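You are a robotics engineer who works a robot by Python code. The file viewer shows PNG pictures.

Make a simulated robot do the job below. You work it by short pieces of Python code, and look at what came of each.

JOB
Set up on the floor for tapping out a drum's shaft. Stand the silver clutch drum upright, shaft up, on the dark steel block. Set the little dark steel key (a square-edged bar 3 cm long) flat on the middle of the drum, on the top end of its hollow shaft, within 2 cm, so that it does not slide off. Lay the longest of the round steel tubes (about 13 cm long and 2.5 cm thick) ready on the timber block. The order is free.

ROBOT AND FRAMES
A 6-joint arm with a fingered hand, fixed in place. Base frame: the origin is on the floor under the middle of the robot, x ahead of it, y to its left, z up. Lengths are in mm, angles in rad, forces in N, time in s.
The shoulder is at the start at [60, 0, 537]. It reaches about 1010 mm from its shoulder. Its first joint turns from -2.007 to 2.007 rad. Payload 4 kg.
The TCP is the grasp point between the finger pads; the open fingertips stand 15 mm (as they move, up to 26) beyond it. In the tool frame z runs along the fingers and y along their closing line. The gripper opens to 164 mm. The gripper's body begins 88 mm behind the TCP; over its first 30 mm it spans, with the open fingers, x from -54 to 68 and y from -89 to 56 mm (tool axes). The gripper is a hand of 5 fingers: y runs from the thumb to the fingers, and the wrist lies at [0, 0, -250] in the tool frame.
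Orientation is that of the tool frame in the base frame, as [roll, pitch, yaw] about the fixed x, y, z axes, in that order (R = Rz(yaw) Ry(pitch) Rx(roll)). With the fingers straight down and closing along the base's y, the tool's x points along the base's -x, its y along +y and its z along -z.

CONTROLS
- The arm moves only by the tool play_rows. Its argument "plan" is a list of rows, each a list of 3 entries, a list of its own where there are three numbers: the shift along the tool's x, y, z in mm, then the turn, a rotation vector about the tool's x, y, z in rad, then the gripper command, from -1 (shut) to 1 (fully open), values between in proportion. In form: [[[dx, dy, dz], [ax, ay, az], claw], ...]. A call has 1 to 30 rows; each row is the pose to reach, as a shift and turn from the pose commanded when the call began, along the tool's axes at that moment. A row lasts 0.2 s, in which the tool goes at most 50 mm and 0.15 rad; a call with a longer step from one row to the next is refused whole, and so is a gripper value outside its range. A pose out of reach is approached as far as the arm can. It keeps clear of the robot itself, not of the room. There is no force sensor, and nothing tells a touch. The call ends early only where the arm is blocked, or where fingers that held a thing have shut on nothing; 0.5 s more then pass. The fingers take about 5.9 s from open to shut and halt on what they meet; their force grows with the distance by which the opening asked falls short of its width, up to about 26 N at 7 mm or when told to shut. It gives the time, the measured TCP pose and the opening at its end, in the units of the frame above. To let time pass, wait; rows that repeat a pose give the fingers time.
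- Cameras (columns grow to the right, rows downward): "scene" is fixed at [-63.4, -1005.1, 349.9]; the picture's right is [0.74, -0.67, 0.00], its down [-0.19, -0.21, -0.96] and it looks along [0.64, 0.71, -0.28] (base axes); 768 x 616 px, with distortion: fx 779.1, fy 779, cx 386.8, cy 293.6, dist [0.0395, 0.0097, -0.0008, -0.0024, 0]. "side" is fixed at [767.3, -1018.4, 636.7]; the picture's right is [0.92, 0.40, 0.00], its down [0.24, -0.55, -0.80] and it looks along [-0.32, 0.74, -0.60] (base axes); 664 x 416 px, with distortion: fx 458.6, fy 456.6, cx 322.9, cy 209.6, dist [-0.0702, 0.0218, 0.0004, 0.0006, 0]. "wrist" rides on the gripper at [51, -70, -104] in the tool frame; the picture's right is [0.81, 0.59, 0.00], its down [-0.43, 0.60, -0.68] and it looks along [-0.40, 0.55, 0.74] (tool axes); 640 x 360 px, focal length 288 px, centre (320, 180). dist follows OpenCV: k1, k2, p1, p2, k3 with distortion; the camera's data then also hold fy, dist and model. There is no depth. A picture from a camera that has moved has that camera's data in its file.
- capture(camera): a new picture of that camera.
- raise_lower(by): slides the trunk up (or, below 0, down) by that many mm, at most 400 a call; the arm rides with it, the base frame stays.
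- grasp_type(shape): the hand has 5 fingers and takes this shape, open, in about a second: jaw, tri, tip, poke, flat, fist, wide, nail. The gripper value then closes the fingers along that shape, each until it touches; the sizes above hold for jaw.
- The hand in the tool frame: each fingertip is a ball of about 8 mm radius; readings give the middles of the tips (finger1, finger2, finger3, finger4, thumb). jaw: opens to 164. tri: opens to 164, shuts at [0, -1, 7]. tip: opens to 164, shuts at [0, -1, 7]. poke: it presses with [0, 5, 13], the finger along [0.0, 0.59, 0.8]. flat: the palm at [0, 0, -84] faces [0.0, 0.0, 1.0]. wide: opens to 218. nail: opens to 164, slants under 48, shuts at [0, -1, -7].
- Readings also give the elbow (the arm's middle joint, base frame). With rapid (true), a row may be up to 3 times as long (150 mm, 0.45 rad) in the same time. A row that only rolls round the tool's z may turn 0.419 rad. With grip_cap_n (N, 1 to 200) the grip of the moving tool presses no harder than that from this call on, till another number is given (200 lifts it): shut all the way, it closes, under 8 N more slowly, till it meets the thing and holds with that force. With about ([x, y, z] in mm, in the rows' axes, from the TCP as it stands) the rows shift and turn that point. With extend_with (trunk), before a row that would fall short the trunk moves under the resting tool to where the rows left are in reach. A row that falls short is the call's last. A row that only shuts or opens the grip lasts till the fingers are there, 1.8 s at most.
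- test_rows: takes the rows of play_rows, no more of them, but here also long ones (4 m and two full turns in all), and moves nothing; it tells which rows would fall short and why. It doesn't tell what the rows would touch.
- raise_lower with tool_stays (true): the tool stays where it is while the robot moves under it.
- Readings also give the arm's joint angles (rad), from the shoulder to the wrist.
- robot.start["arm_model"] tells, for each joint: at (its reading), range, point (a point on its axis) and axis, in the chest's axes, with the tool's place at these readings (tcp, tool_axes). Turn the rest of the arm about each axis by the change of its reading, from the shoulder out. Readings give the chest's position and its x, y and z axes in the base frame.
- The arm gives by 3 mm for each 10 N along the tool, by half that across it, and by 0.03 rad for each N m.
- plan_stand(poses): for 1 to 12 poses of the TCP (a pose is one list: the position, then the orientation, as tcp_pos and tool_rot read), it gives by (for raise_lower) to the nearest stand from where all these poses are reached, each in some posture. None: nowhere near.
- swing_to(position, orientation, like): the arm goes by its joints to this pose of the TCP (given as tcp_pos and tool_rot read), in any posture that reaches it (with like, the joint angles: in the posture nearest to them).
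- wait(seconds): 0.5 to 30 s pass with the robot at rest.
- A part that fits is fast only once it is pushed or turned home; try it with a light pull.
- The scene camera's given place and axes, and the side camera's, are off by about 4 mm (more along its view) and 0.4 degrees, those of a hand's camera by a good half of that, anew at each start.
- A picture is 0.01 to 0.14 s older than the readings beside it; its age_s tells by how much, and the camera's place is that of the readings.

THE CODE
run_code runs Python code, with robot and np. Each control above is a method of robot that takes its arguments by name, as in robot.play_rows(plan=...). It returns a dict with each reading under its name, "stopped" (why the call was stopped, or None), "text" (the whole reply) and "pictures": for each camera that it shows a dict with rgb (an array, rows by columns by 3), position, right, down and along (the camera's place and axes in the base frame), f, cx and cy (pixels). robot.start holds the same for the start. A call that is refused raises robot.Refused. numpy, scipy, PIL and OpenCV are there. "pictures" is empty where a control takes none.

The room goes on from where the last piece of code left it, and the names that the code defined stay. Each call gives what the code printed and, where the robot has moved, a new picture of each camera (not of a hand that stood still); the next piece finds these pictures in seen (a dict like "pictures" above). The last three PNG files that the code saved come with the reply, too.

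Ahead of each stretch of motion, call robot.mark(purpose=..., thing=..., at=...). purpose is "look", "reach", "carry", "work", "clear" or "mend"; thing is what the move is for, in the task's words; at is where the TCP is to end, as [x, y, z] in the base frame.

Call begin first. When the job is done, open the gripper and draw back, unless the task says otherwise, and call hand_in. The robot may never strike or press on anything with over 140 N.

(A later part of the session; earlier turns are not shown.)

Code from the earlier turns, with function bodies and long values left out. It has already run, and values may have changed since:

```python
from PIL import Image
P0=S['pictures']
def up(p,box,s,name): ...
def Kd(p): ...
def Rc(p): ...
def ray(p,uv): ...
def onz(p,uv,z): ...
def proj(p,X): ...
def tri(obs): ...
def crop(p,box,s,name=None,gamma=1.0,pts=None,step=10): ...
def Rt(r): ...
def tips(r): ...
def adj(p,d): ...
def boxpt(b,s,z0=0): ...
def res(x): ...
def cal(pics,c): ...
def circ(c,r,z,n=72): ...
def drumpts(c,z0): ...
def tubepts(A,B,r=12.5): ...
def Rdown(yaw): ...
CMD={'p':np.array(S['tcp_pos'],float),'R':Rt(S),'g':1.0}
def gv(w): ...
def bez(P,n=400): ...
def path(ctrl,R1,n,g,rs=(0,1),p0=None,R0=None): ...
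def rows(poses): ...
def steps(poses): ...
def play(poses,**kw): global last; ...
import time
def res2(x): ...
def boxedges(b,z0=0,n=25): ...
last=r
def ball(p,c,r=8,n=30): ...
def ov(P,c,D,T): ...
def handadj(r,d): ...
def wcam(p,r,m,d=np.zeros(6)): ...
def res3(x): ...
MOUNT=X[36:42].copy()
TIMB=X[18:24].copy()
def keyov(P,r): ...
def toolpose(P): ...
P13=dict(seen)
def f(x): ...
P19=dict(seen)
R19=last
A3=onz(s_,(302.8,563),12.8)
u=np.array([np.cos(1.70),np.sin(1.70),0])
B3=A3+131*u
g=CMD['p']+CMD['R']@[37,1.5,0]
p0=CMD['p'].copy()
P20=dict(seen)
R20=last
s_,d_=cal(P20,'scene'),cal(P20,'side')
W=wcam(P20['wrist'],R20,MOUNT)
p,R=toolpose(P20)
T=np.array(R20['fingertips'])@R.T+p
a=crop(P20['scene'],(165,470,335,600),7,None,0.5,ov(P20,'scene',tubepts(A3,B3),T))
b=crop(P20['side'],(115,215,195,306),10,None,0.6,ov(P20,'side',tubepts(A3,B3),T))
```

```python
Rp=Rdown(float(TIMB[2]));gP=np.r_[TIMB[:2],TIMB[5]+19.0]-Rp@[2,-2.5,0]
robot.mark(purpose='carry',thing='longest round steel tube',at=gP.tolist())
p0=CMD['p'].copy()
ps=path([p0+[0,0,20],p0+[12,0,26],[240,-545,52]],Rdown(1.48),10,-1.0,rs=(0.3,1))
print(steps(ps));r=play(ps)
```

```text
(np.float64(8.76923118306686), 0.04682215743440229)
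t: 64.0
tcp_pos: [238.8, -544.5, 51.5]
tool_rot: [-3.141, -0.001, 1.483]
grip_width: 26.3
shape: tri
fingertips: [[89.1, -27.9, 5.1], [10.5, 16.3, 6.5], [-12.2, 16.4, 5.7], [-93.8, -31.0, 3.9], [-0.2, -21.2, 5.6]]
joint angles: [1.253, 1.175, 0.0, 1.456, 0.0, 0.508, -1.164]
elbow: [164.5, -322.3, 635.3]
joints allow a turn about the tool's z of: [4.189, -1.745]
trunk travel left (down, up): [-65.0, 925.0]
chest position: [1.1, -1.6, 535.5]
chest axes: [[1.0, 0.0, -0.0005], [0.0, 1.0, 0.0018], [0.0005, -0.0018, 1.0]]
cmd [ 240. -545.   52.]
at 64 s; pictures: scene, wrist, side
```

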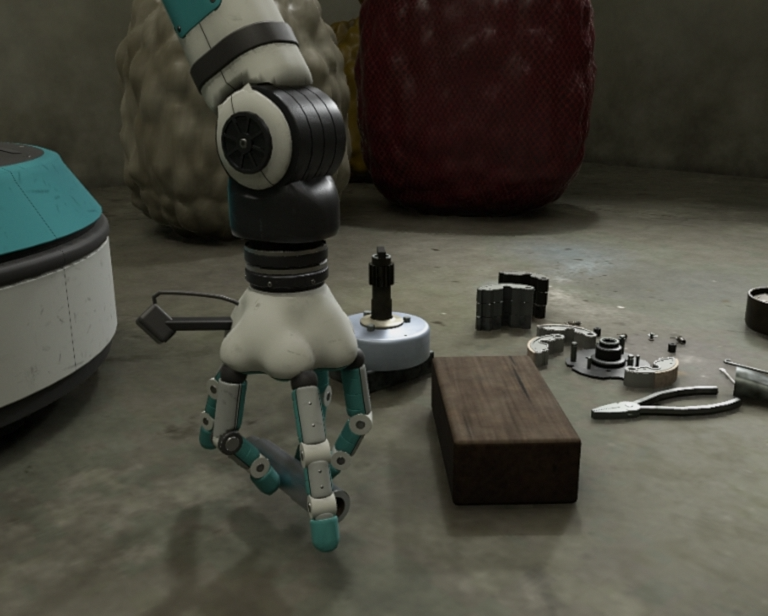

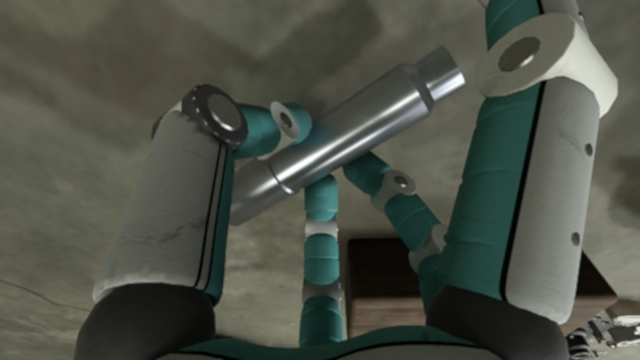

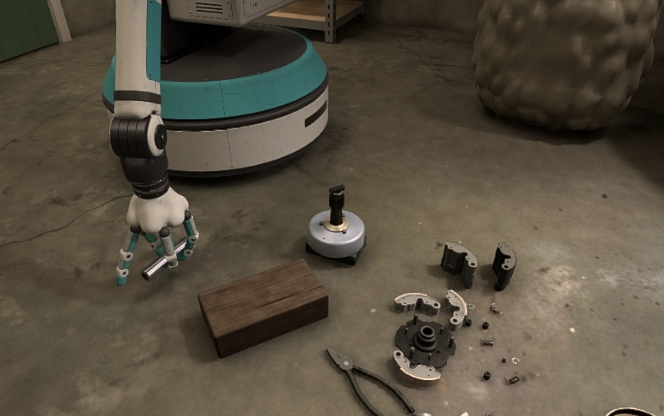

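```python
P21=dict(seen);R21=last
p0=CMD['p'].copy();h=gP+[0,0,16]
ps=path([[270,-548,100],[320,-555,125],h+[-25,0,32],h+[0,0,20],h],Rp,18,-1.0,rs=(0,0.85))
def dbox(q,b):
    c,s=np.cos(b[2]),np.sin(b[2]);d=q[:2]-b[:2];l=np.array([abs(c*d[0]+s*d[1])-b[3]/2,abs(-s*d[0]+c*d[1])-b[4]/2,q[2]-b[5]]);return np.linalg.norm(np.maximum(l,0))
cl=[min(dbox(p+R@t,TIMB)-rr for t,rr in(([-64,-3,7],13),([68,-3,11],12),([92,-30,5],9),([-92,-30,5],9),([0,16,7],9))) for p,R,_ in ps]
print(steps(ps),np.round(cl));assert min(cl)>8
robot.mark(purpose='carry',thing='longest round steel tube',at=gP.tolist())
r=play(ps)
```

```text
(np.float64(20.498275426067757), 0.058165126909059325) [105. 102.  96.  89.  80.  70.  60.  51.  45.  42.  39.  36.  34.  31.
  27.  20.  14.  12.]
t: 68.0
tcp_pos: [456.3, -569.5, 93.9]
tool_rot: [3.136, -0.001, 0.89]
grip_width: 26.3
shape: tri
fingertips: [[89.1, -27.9, 5.1], [11.5, 15.4, 6.2], [-11.8, 14.9, 6.7], [-93.8, -31.0, 3.9], [-0.2, -21.2, 5.6]]
joint angles: [0.965, 1.367, 0.0, 0.888, 0.002, 0.88, -0.284]
elbow: [259.5, -289.2, 569.2]
joints allow a turn about the tool's z of: [3.142, -2.618]
trunk travel left (down, up): [-65.0, 925.0]
chest position: [0.8, -0.6, 536.3]
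chest axes: [[1.0, 0.0, -0.0015], [0.0, 1.0, 0.0017], [0.0015, -0.0017, 1.0]]
cmd [ 455.128 -569.125   92.949]
at 68 s; pictures: scene, wrist, side
```

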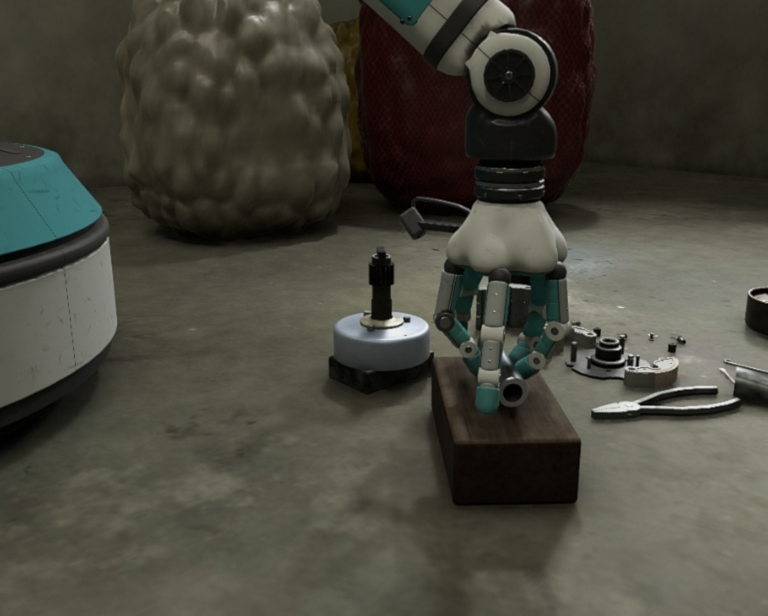

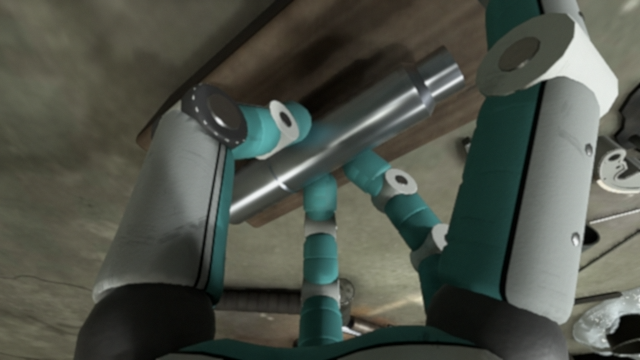

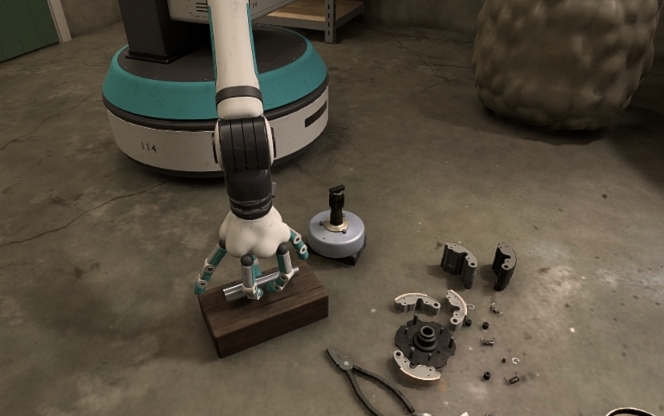

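```python
P22=dict(seen);R22=last
s_,d_=cal(P22,'scene'),cal(P22,'side')
print(tri([(s_,(512.5,393.5)),(d_,(225.3,295))]))
g=gP.copy();g[2]=TIMB[5]+18.6
robot.mark(purpose='carry',thing='longest round steel tube',at=g.tolist())
r=play(path([g],CMD['R'],7,-1.0))
```

```text
(array([ 416.262, -614.626,   83.669]), [0.9059750670054743, 0.9059750670055656])
t: 69.5
tcp_pos: [454.4, -569.2, 79.4]
tool_rot: [-3.137, -0.001, 0.881]
grip_width: 26.4
shape: tri
fingertips: [[89.1, -27.9, 5.1], [11.5, 15.4, 6.2], [-12.0, 15.6, 5.8], [-93.8, -31.0, 3.9], [-0.2, -20.3, 6.1]]
joint angles: [0.965, 1.408, 0.0, 0.841, -0.002, 0.894, -0.274]
elbow: [261.9, -292.3, 556.9]
joints allow a turn about the tool's z of: [3.142, -2.618]
trunk travel left (down, up): [-65.0, 925.0]
chest position: [0.6, -0.5, 536.5]
chest axes: [[1.0, 0.0, -0.0012], [0.0, 1.0, 0.0014], [0.0012, -0.0014, 1.0]]
cmd [ 455.128 -569.125   76.549]
at 70 s; pictures: scene, wrist, side
```

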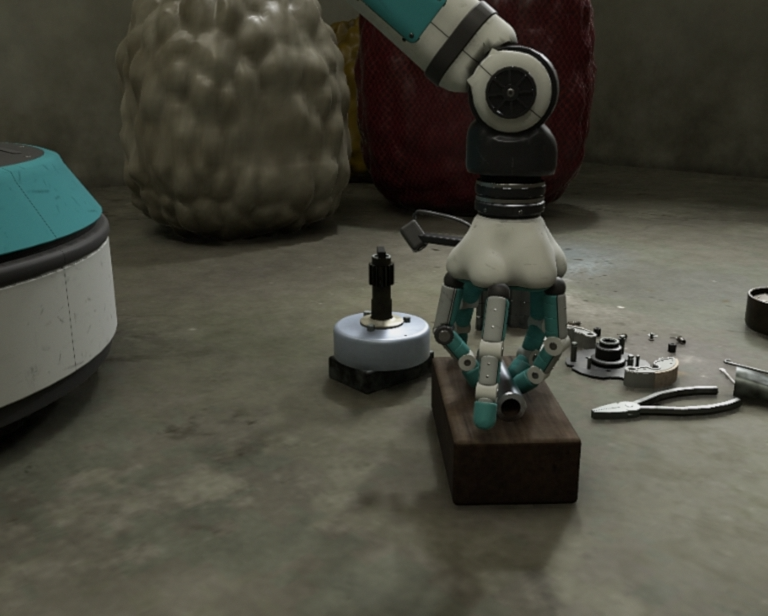

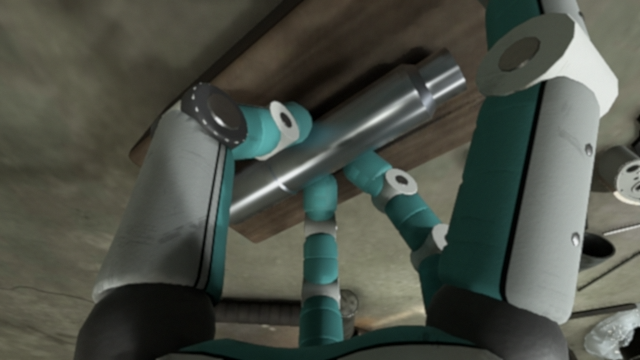

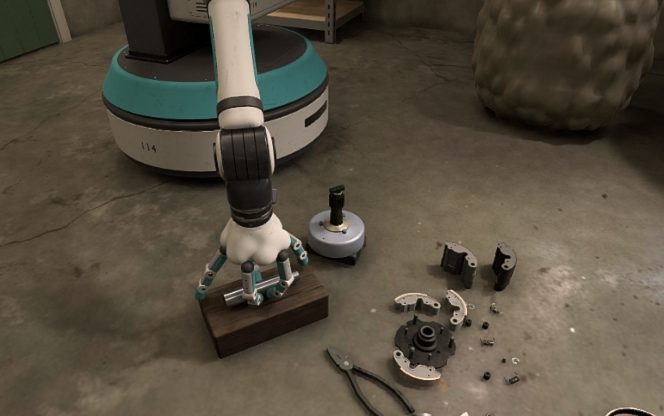

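```python
P23=dict(seen);R23=last
s_,d_=cal(P23,'scene'),cal(P23,'side');W=wcam(P23['wrist'],R23,MOUNT);p,R=toolpose(P23)
A4=p+R@[-64,-2.7,0];A4[2]=TIMB[5]+12.8;B4=p+R@[67,-2.7,0];B4[2]=TIMB[5]+12
print(p)
a=crop(P23['scene'],(460,340,560,440),9,None,0.5,proj(s_,tubepts(A4,B4)));b=crop(P23['side'],(210,240,320,330),10,None,0.6,proj(d_,tubepts(A4,B4)))
Image.fromarray(np.hstack([a,b])).save('b.png')
Image.fromarray(np.hstack([crop(P['wrist'],(210,30,490,260),2,None,0.6,step=40) for P in(P20,P22,P23)])).save('a.png')
```

```text
[ 455.472 -570.15    79.349]
at 70 s; pictures: b.png, a.png
```

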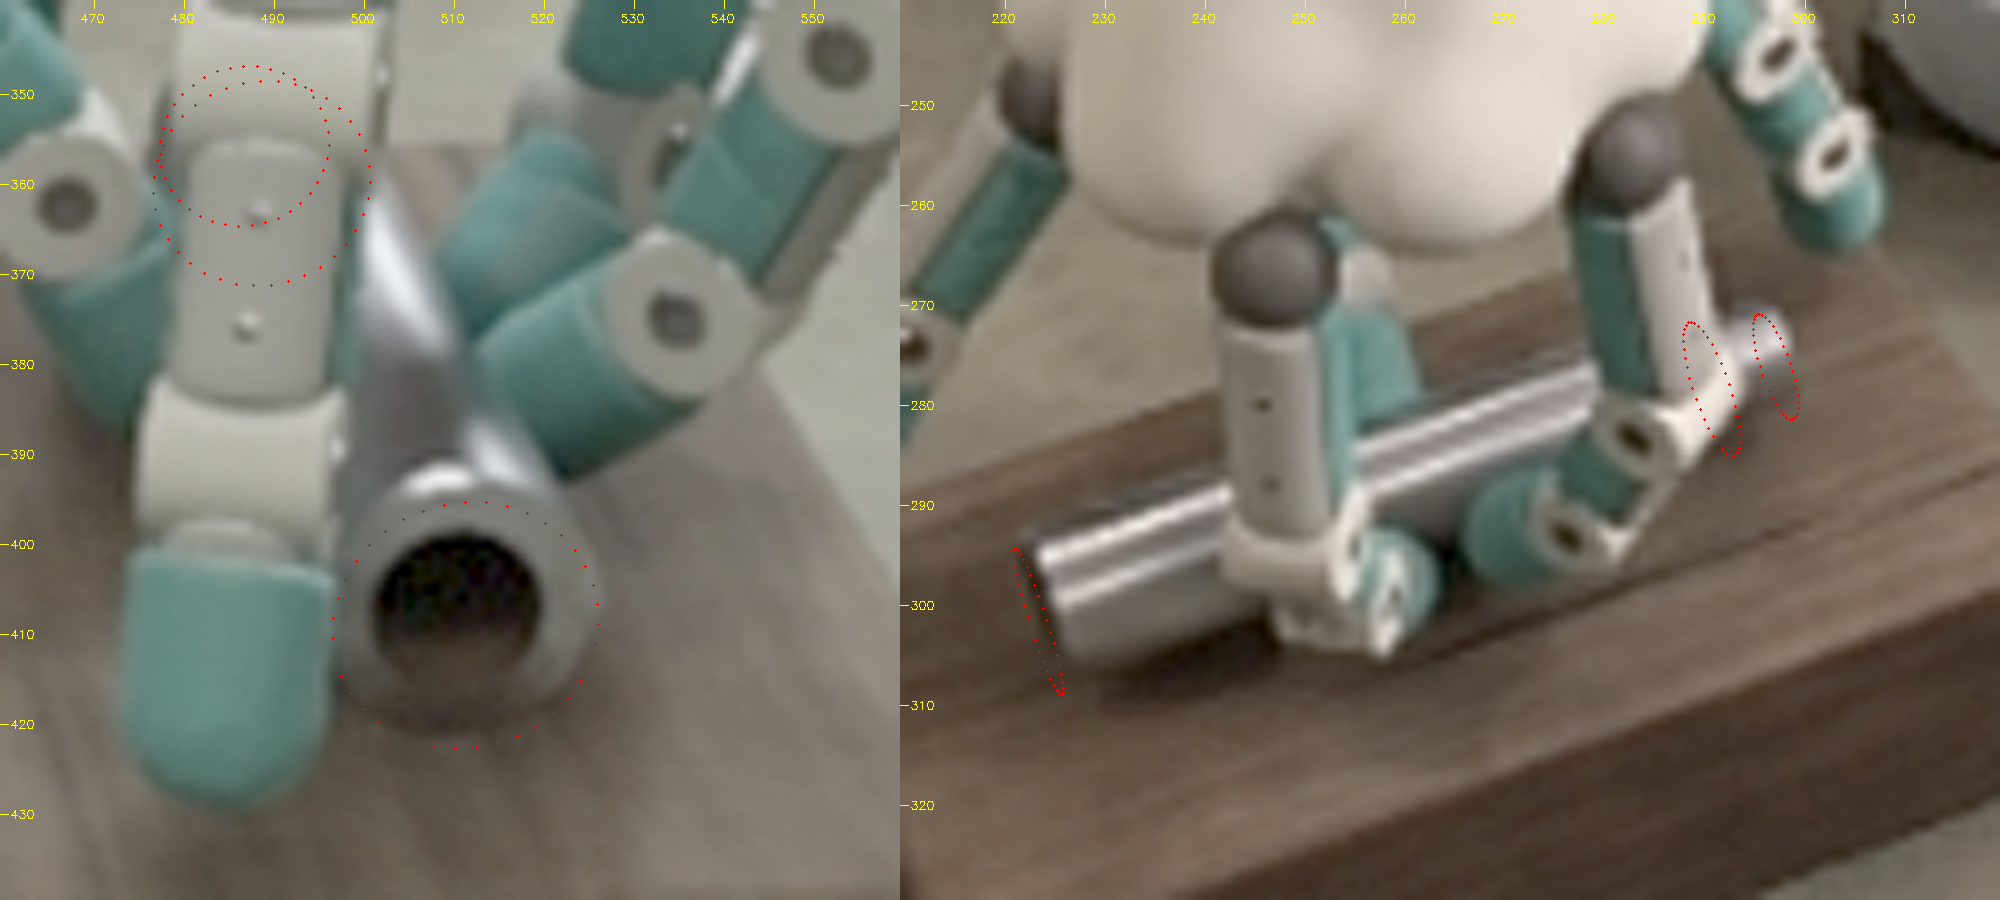

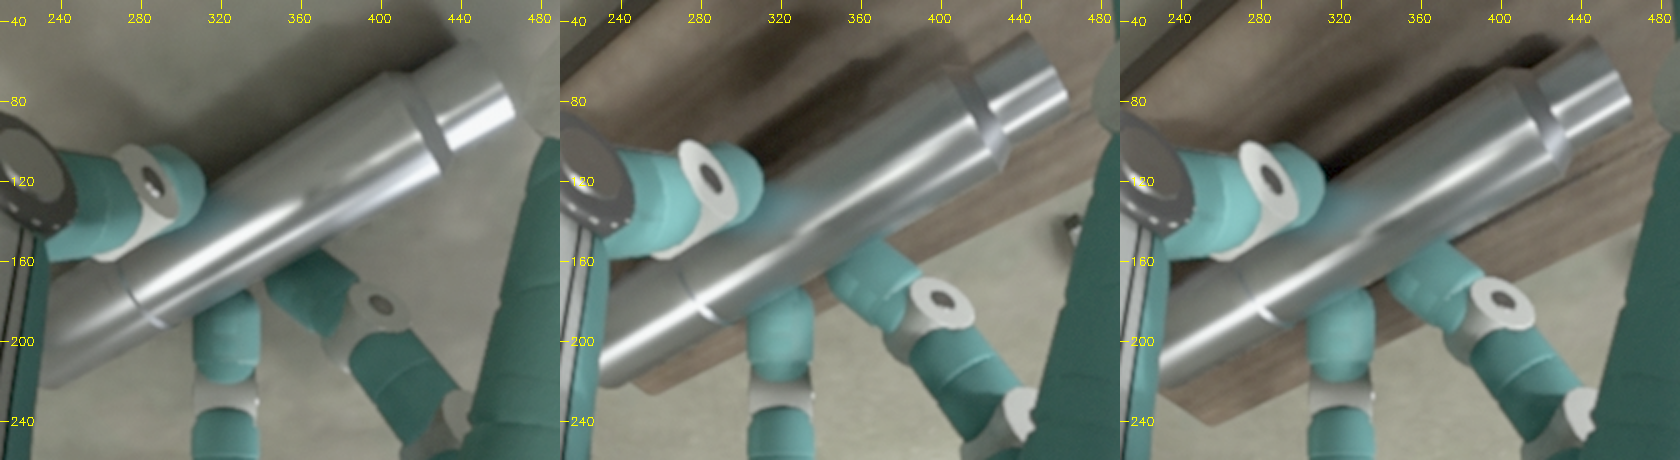

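```python
p0=CMD['p'].copy()
robot.mark(purpose='clear',thing='longest round steel tube',at=p0.tolist())
r=play([(p0,CMD['R'],gv(w)) for w in(25,29,36)])
```

```text
t: 71.2
tcp_pos: [454.1, -569.4, 78.2]
tool_rot: [-3.137, -0.001, 0.881]
grip_width: 36.4
shape: tri
fingertips: [[107.9, -35.4, -6.0], [15.4, 21.4, 5.7], [-15.4, 21.3, 5.8], [-108.6, -35.2, -6.0], [-0.4, -26.2, 6.1]]
joint angles: [0.965, 1.414, 0.0, 0.84, -0.002, 0.892, -0.274]
elbow: [261.2, -290.2, 553.9]
joints allow a turn about the tool's z of: [3.142, -2.618]
trunk travel left (down, up): [-65.0, 925.0]
chest position: [0.7, -0.5, 536.3]
chest axes: [[1.0, 0.0, -0.0013], [0.0, 1.0, 0.0015], [0.0013, -0.0015, 1.0]]
cmd [ 455.128 -569.125   76.549]
at 71 s; pictures: scene, wrist, side
```

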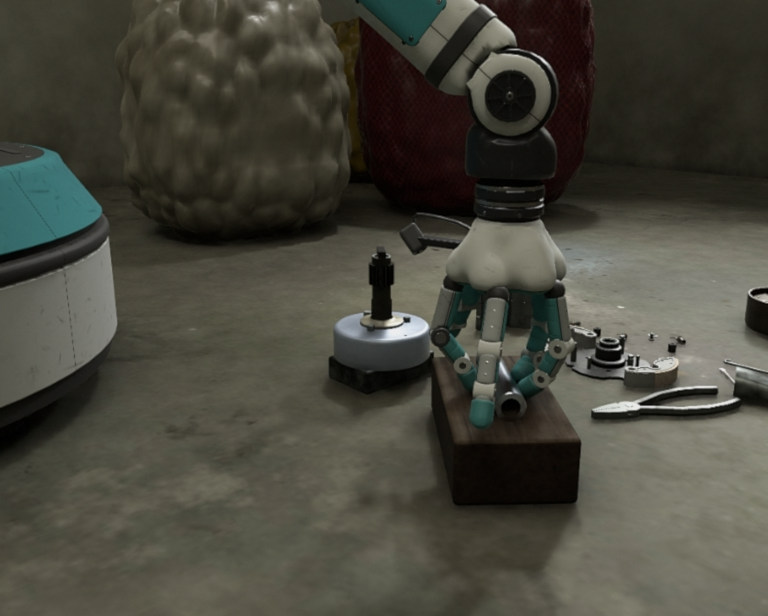

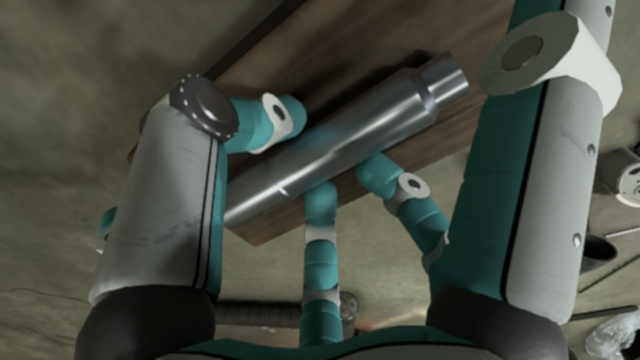

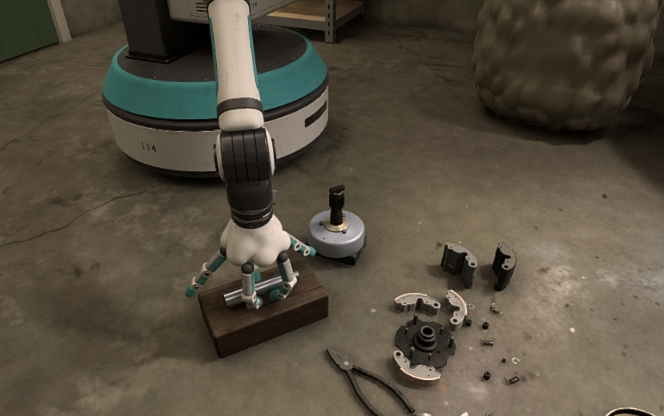

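```python
P24=dict(seen);R24=last
time.sleep(1.5)
c=robot.capture(camera='wrist')['pictures']['wrist'];c2=robot.capture(camera='scene')['pictures']['scene']
d=np.abs(c['rgb'].astype(int)-P24['wrist']['rgb']).max(2);print((d>25).sum())
Image.fromarray(np.hstack([crop(P,(210,30,490,260),2,None,0.6,step=40) for P in(P23['wrist'],P24['wrist'],c)])).save('a.png')
Image.fromarray(np.hstack([crop(P,(460,340,560,440),6,None,0.5) for P in(P23['scene'],P24['scene'],c2)])).save('b.png')
```

```text
0
at 71 s; pictures: a.png, b.png
```

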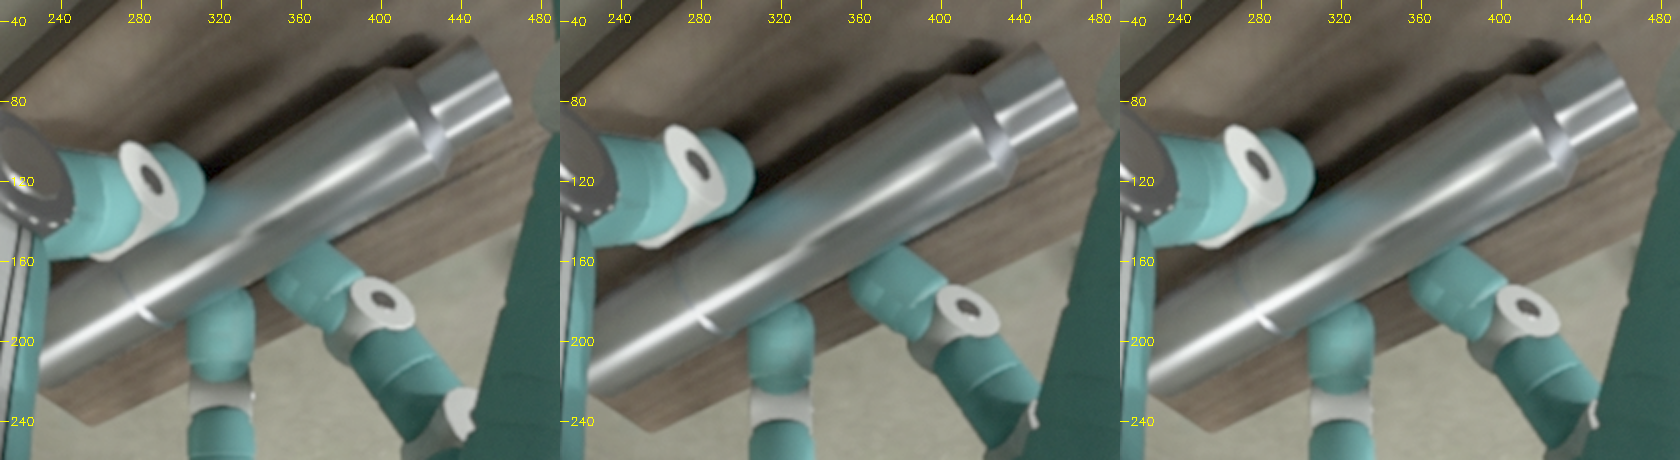

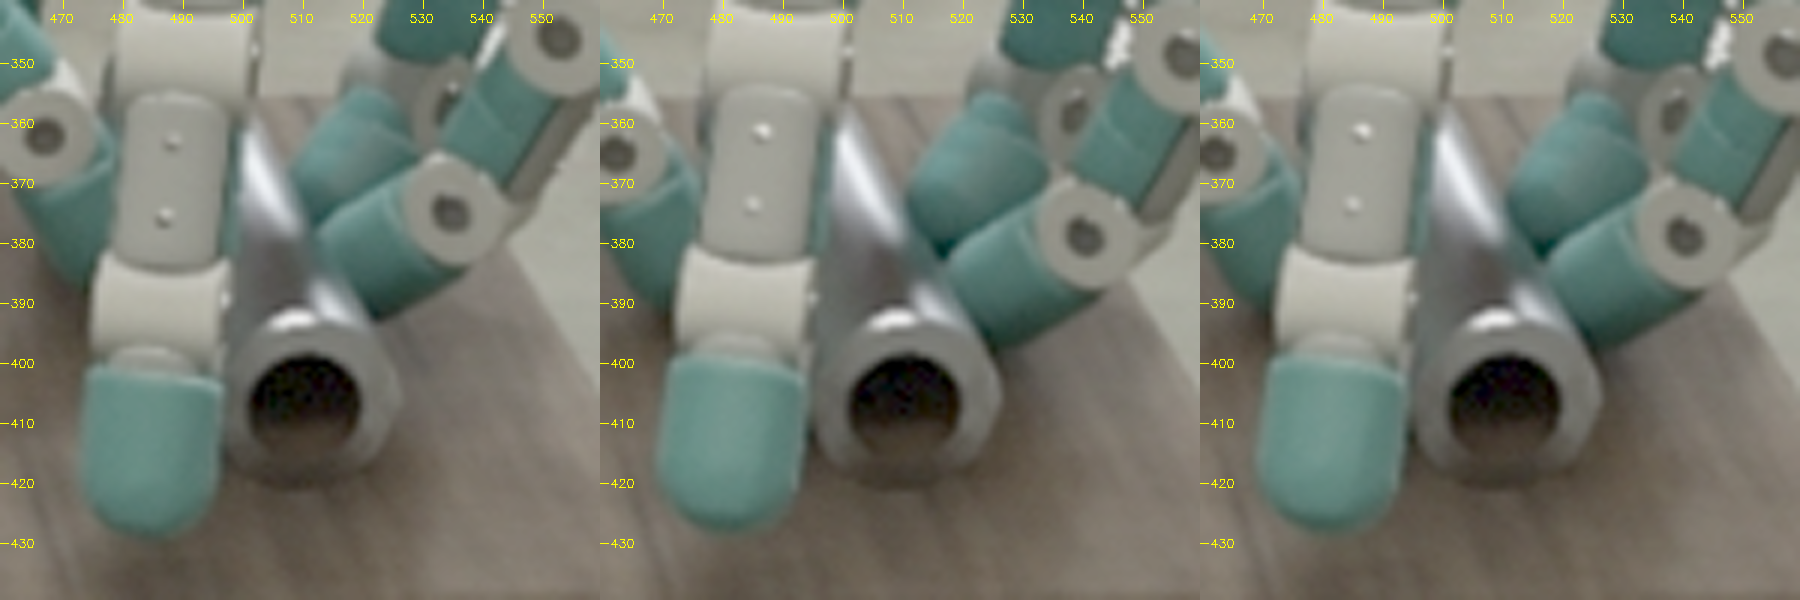

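```python
p0=CMD['p'].copy();e=np.array([425,-550,235.])
robot.mark(purpose='clear',thing='longest round steel tube',at=e.tolist())
ps=path([p0+[0,0,60],p0+[0,0,110],e],CMD['R'],18,lambda t:gv(min(164,44+150*t)))
print(robot.test_rows(plan=rows(ps))['text'])
r=play(ps,grip_cap_n=200)
```

```text
every row is in reach
fingertips at the last pose, as now bent (base frame): [[465.0, -445.0, 242.0], [450.0, -552.0, 231.0], [431.0, -576.0, 231.0], [329.0, -611.0, 243.0], [404.0, -533.0, 231.0]]
t: 75.3
tcp_pos: [425.2, -550.5, 235.2]
tool_rot: [-3.139, -0.001, 0.881]
grip_width: 157.7
shape: tri
fingertips: [[112.4, -36.0, -10.8], [53.7, 72.0, 6.2], [-53.1, 72.0, 7.5], [-113.5, -36.8, -11.0], [-0.3, -88.2, 7.2]]
joint angles: [0.986, 0.983, 0.0, 1.237, -0.002, 0.923, -0.295]
elbow: [233.1, -264.7, 700.4]
joints allow a turn about the tool's z of: [3.316, -2.618]
trunk travel left (down, up): [-65.0, 925.0]
chest position: [0.6, -0.4, 536.3]
chest axes: [[1.0, 0.0, -0.0011], [0.0, 1.0, 0.0014], [0.0011, -0.0014, 1.0]]
cmd [ 425. -550.  235.]
at 75 s; pictures: scene, wrist, side
```

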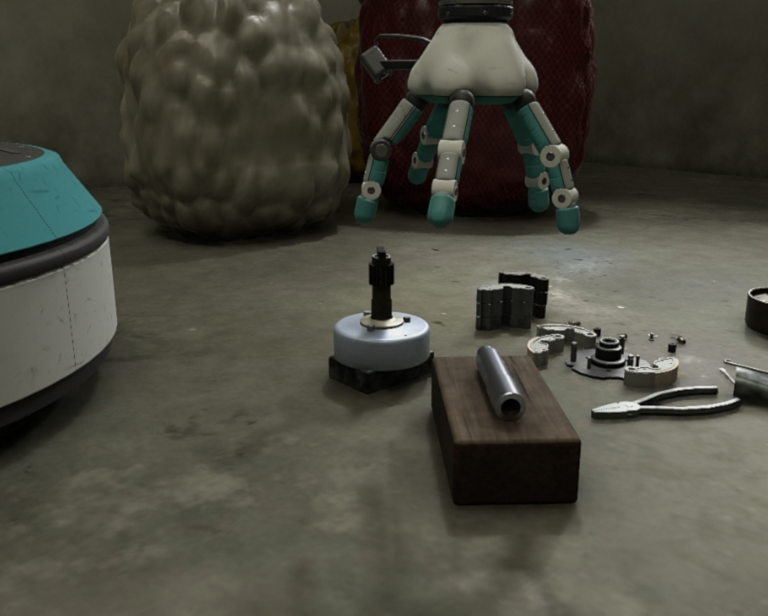

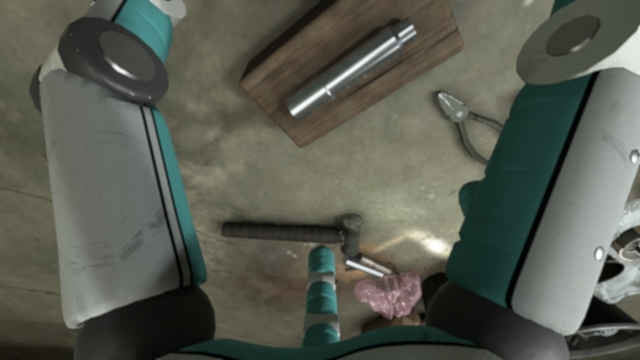

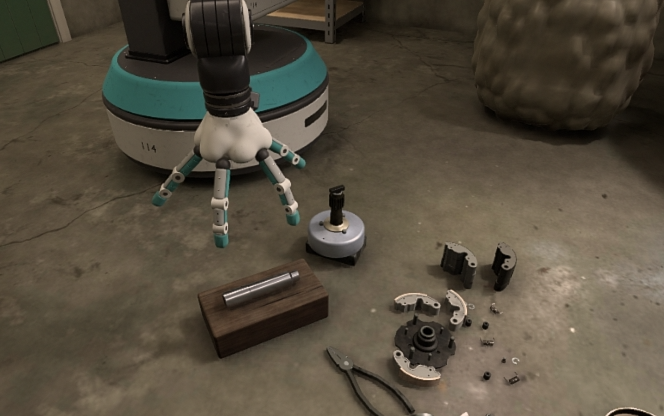

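```python
PF=dict(seen);s_,d_=cal(PF,'scene'),cal(PF,'side')
d0=np.abs(P0['side']['rgb'].astype(int)-PF['side']['rgb']).max(2);d1=np.abs(P0['scene']['rgb'].astype(int)-PF['scene']['rgb']).max(2)
im=np.zeros((616,768+664),np.uint8);im[:,:768]=np.clip(d1*5,0,255);im[:416,768:]=np.clip(d0*5,0,255);Image.fromarray(im).save('c.png')
a=crop(PF['scene'],(310,230,600,510),3,None,0.6,step=40);b=crop(PF['side'],(185,165,395,375),4,None,0.7,step=40)
Image.fromarray(np.hstack([a,b])).save('a.png')
Image.fromarray(np.hstack([crop(P['scene'],(358,232,403,277),9,None,0.5) for P in(P13,PF)]+[crop(P['side'],(315,170,360,215),9,None,0.5) for P in(P13,PF)])).save('b.png')
```

```text
at 75 s; pictures: c.png, a.png, b.png
```

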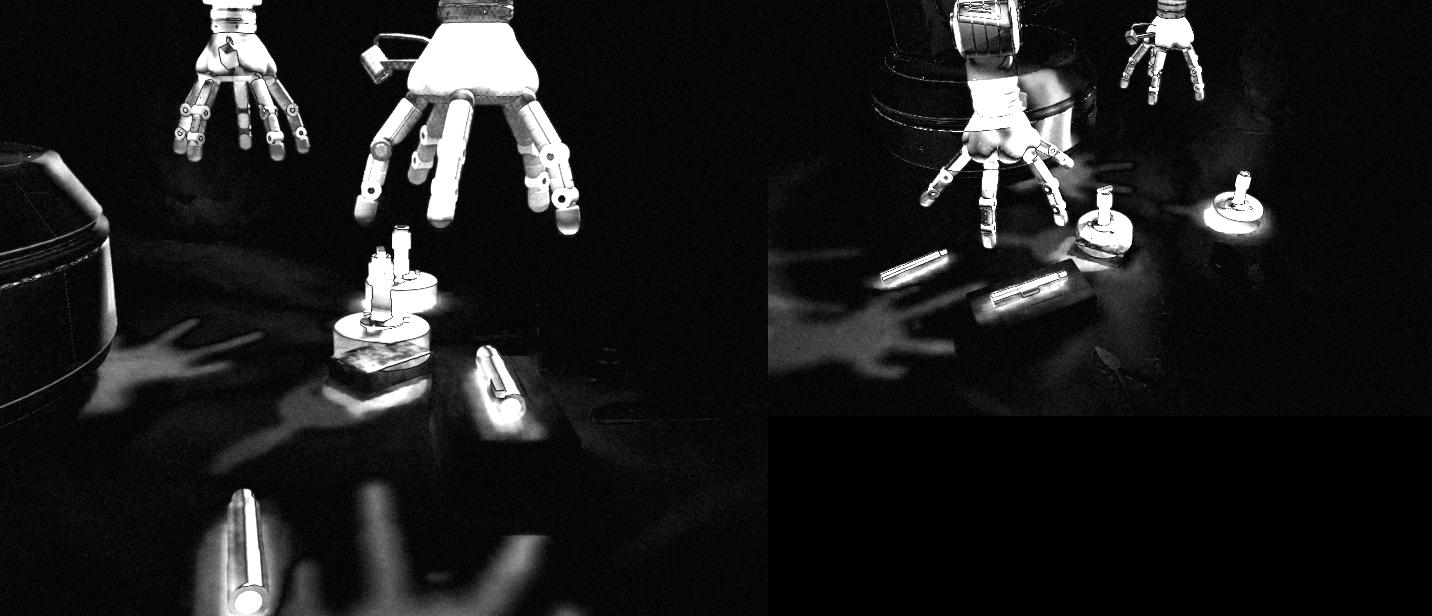

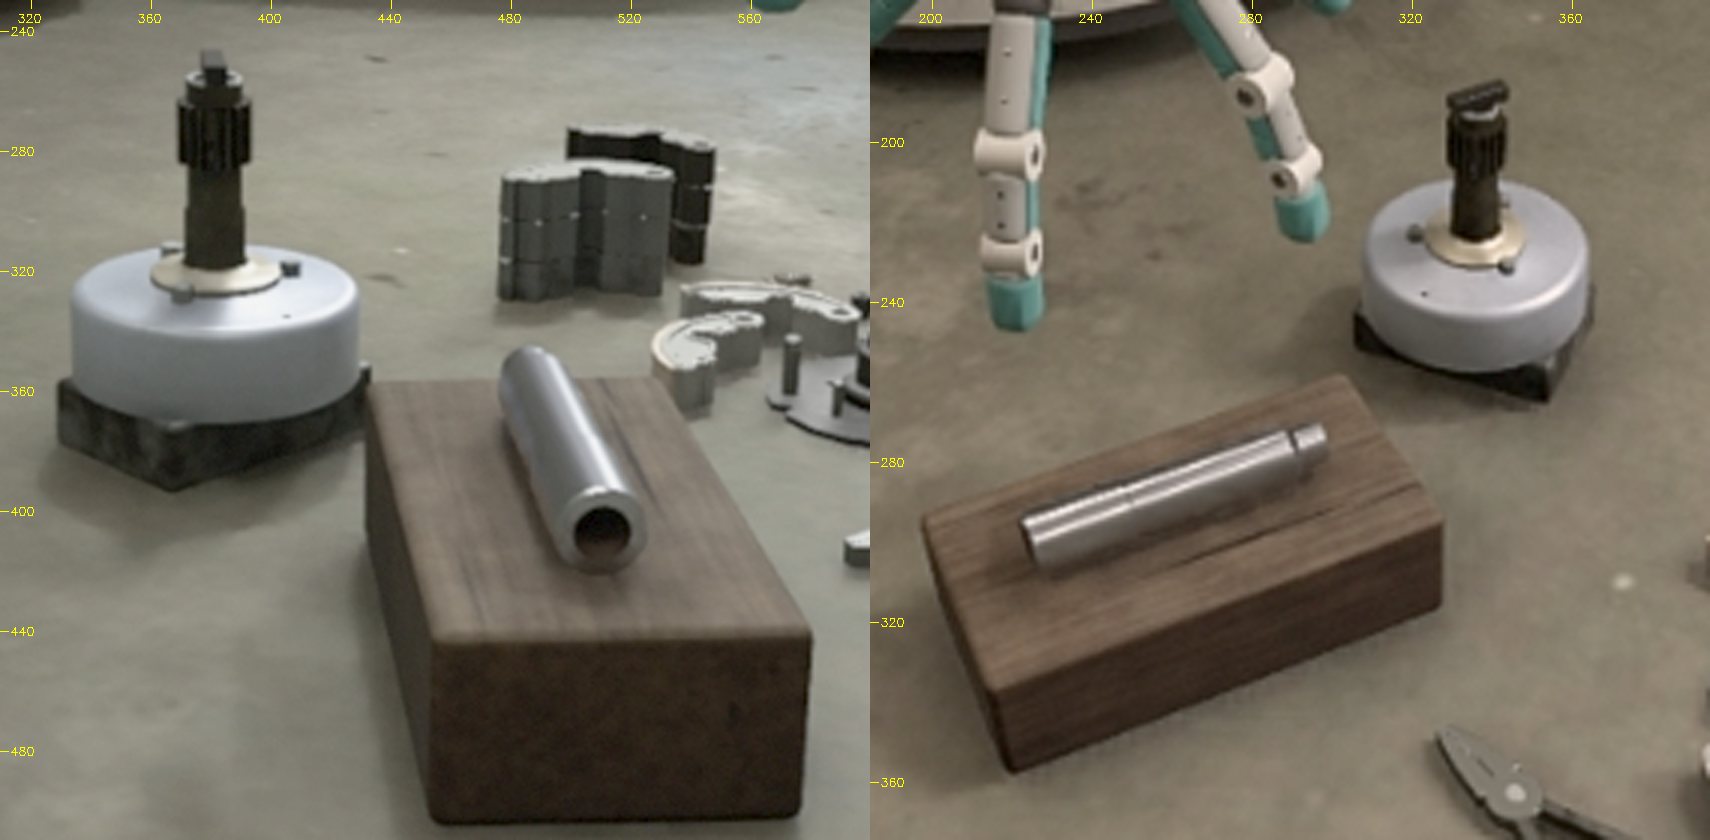

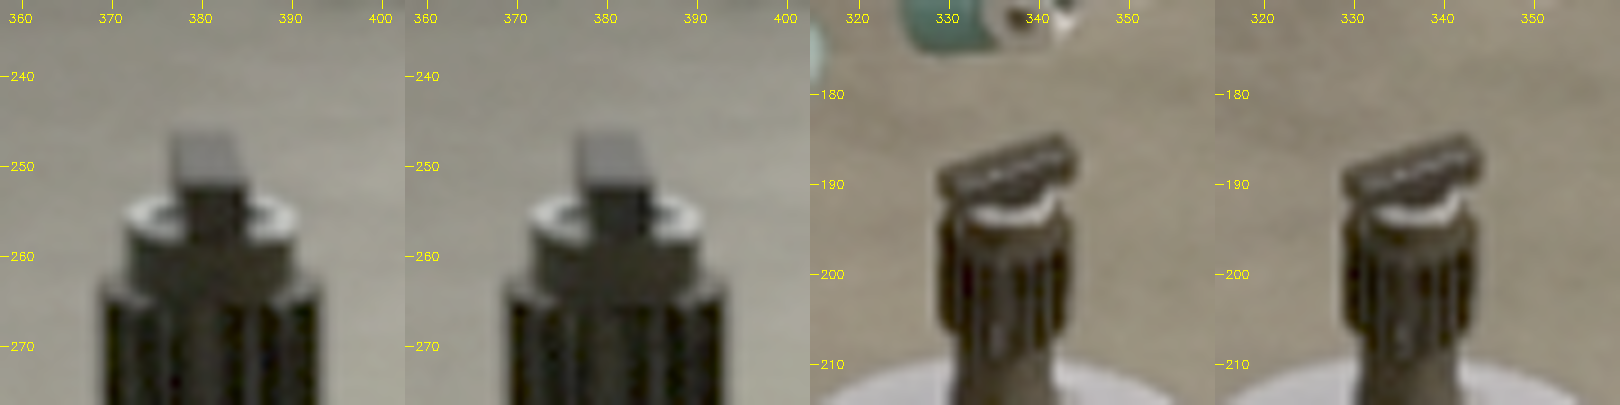

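Request:
hand_in()

```text
Handed in.
```

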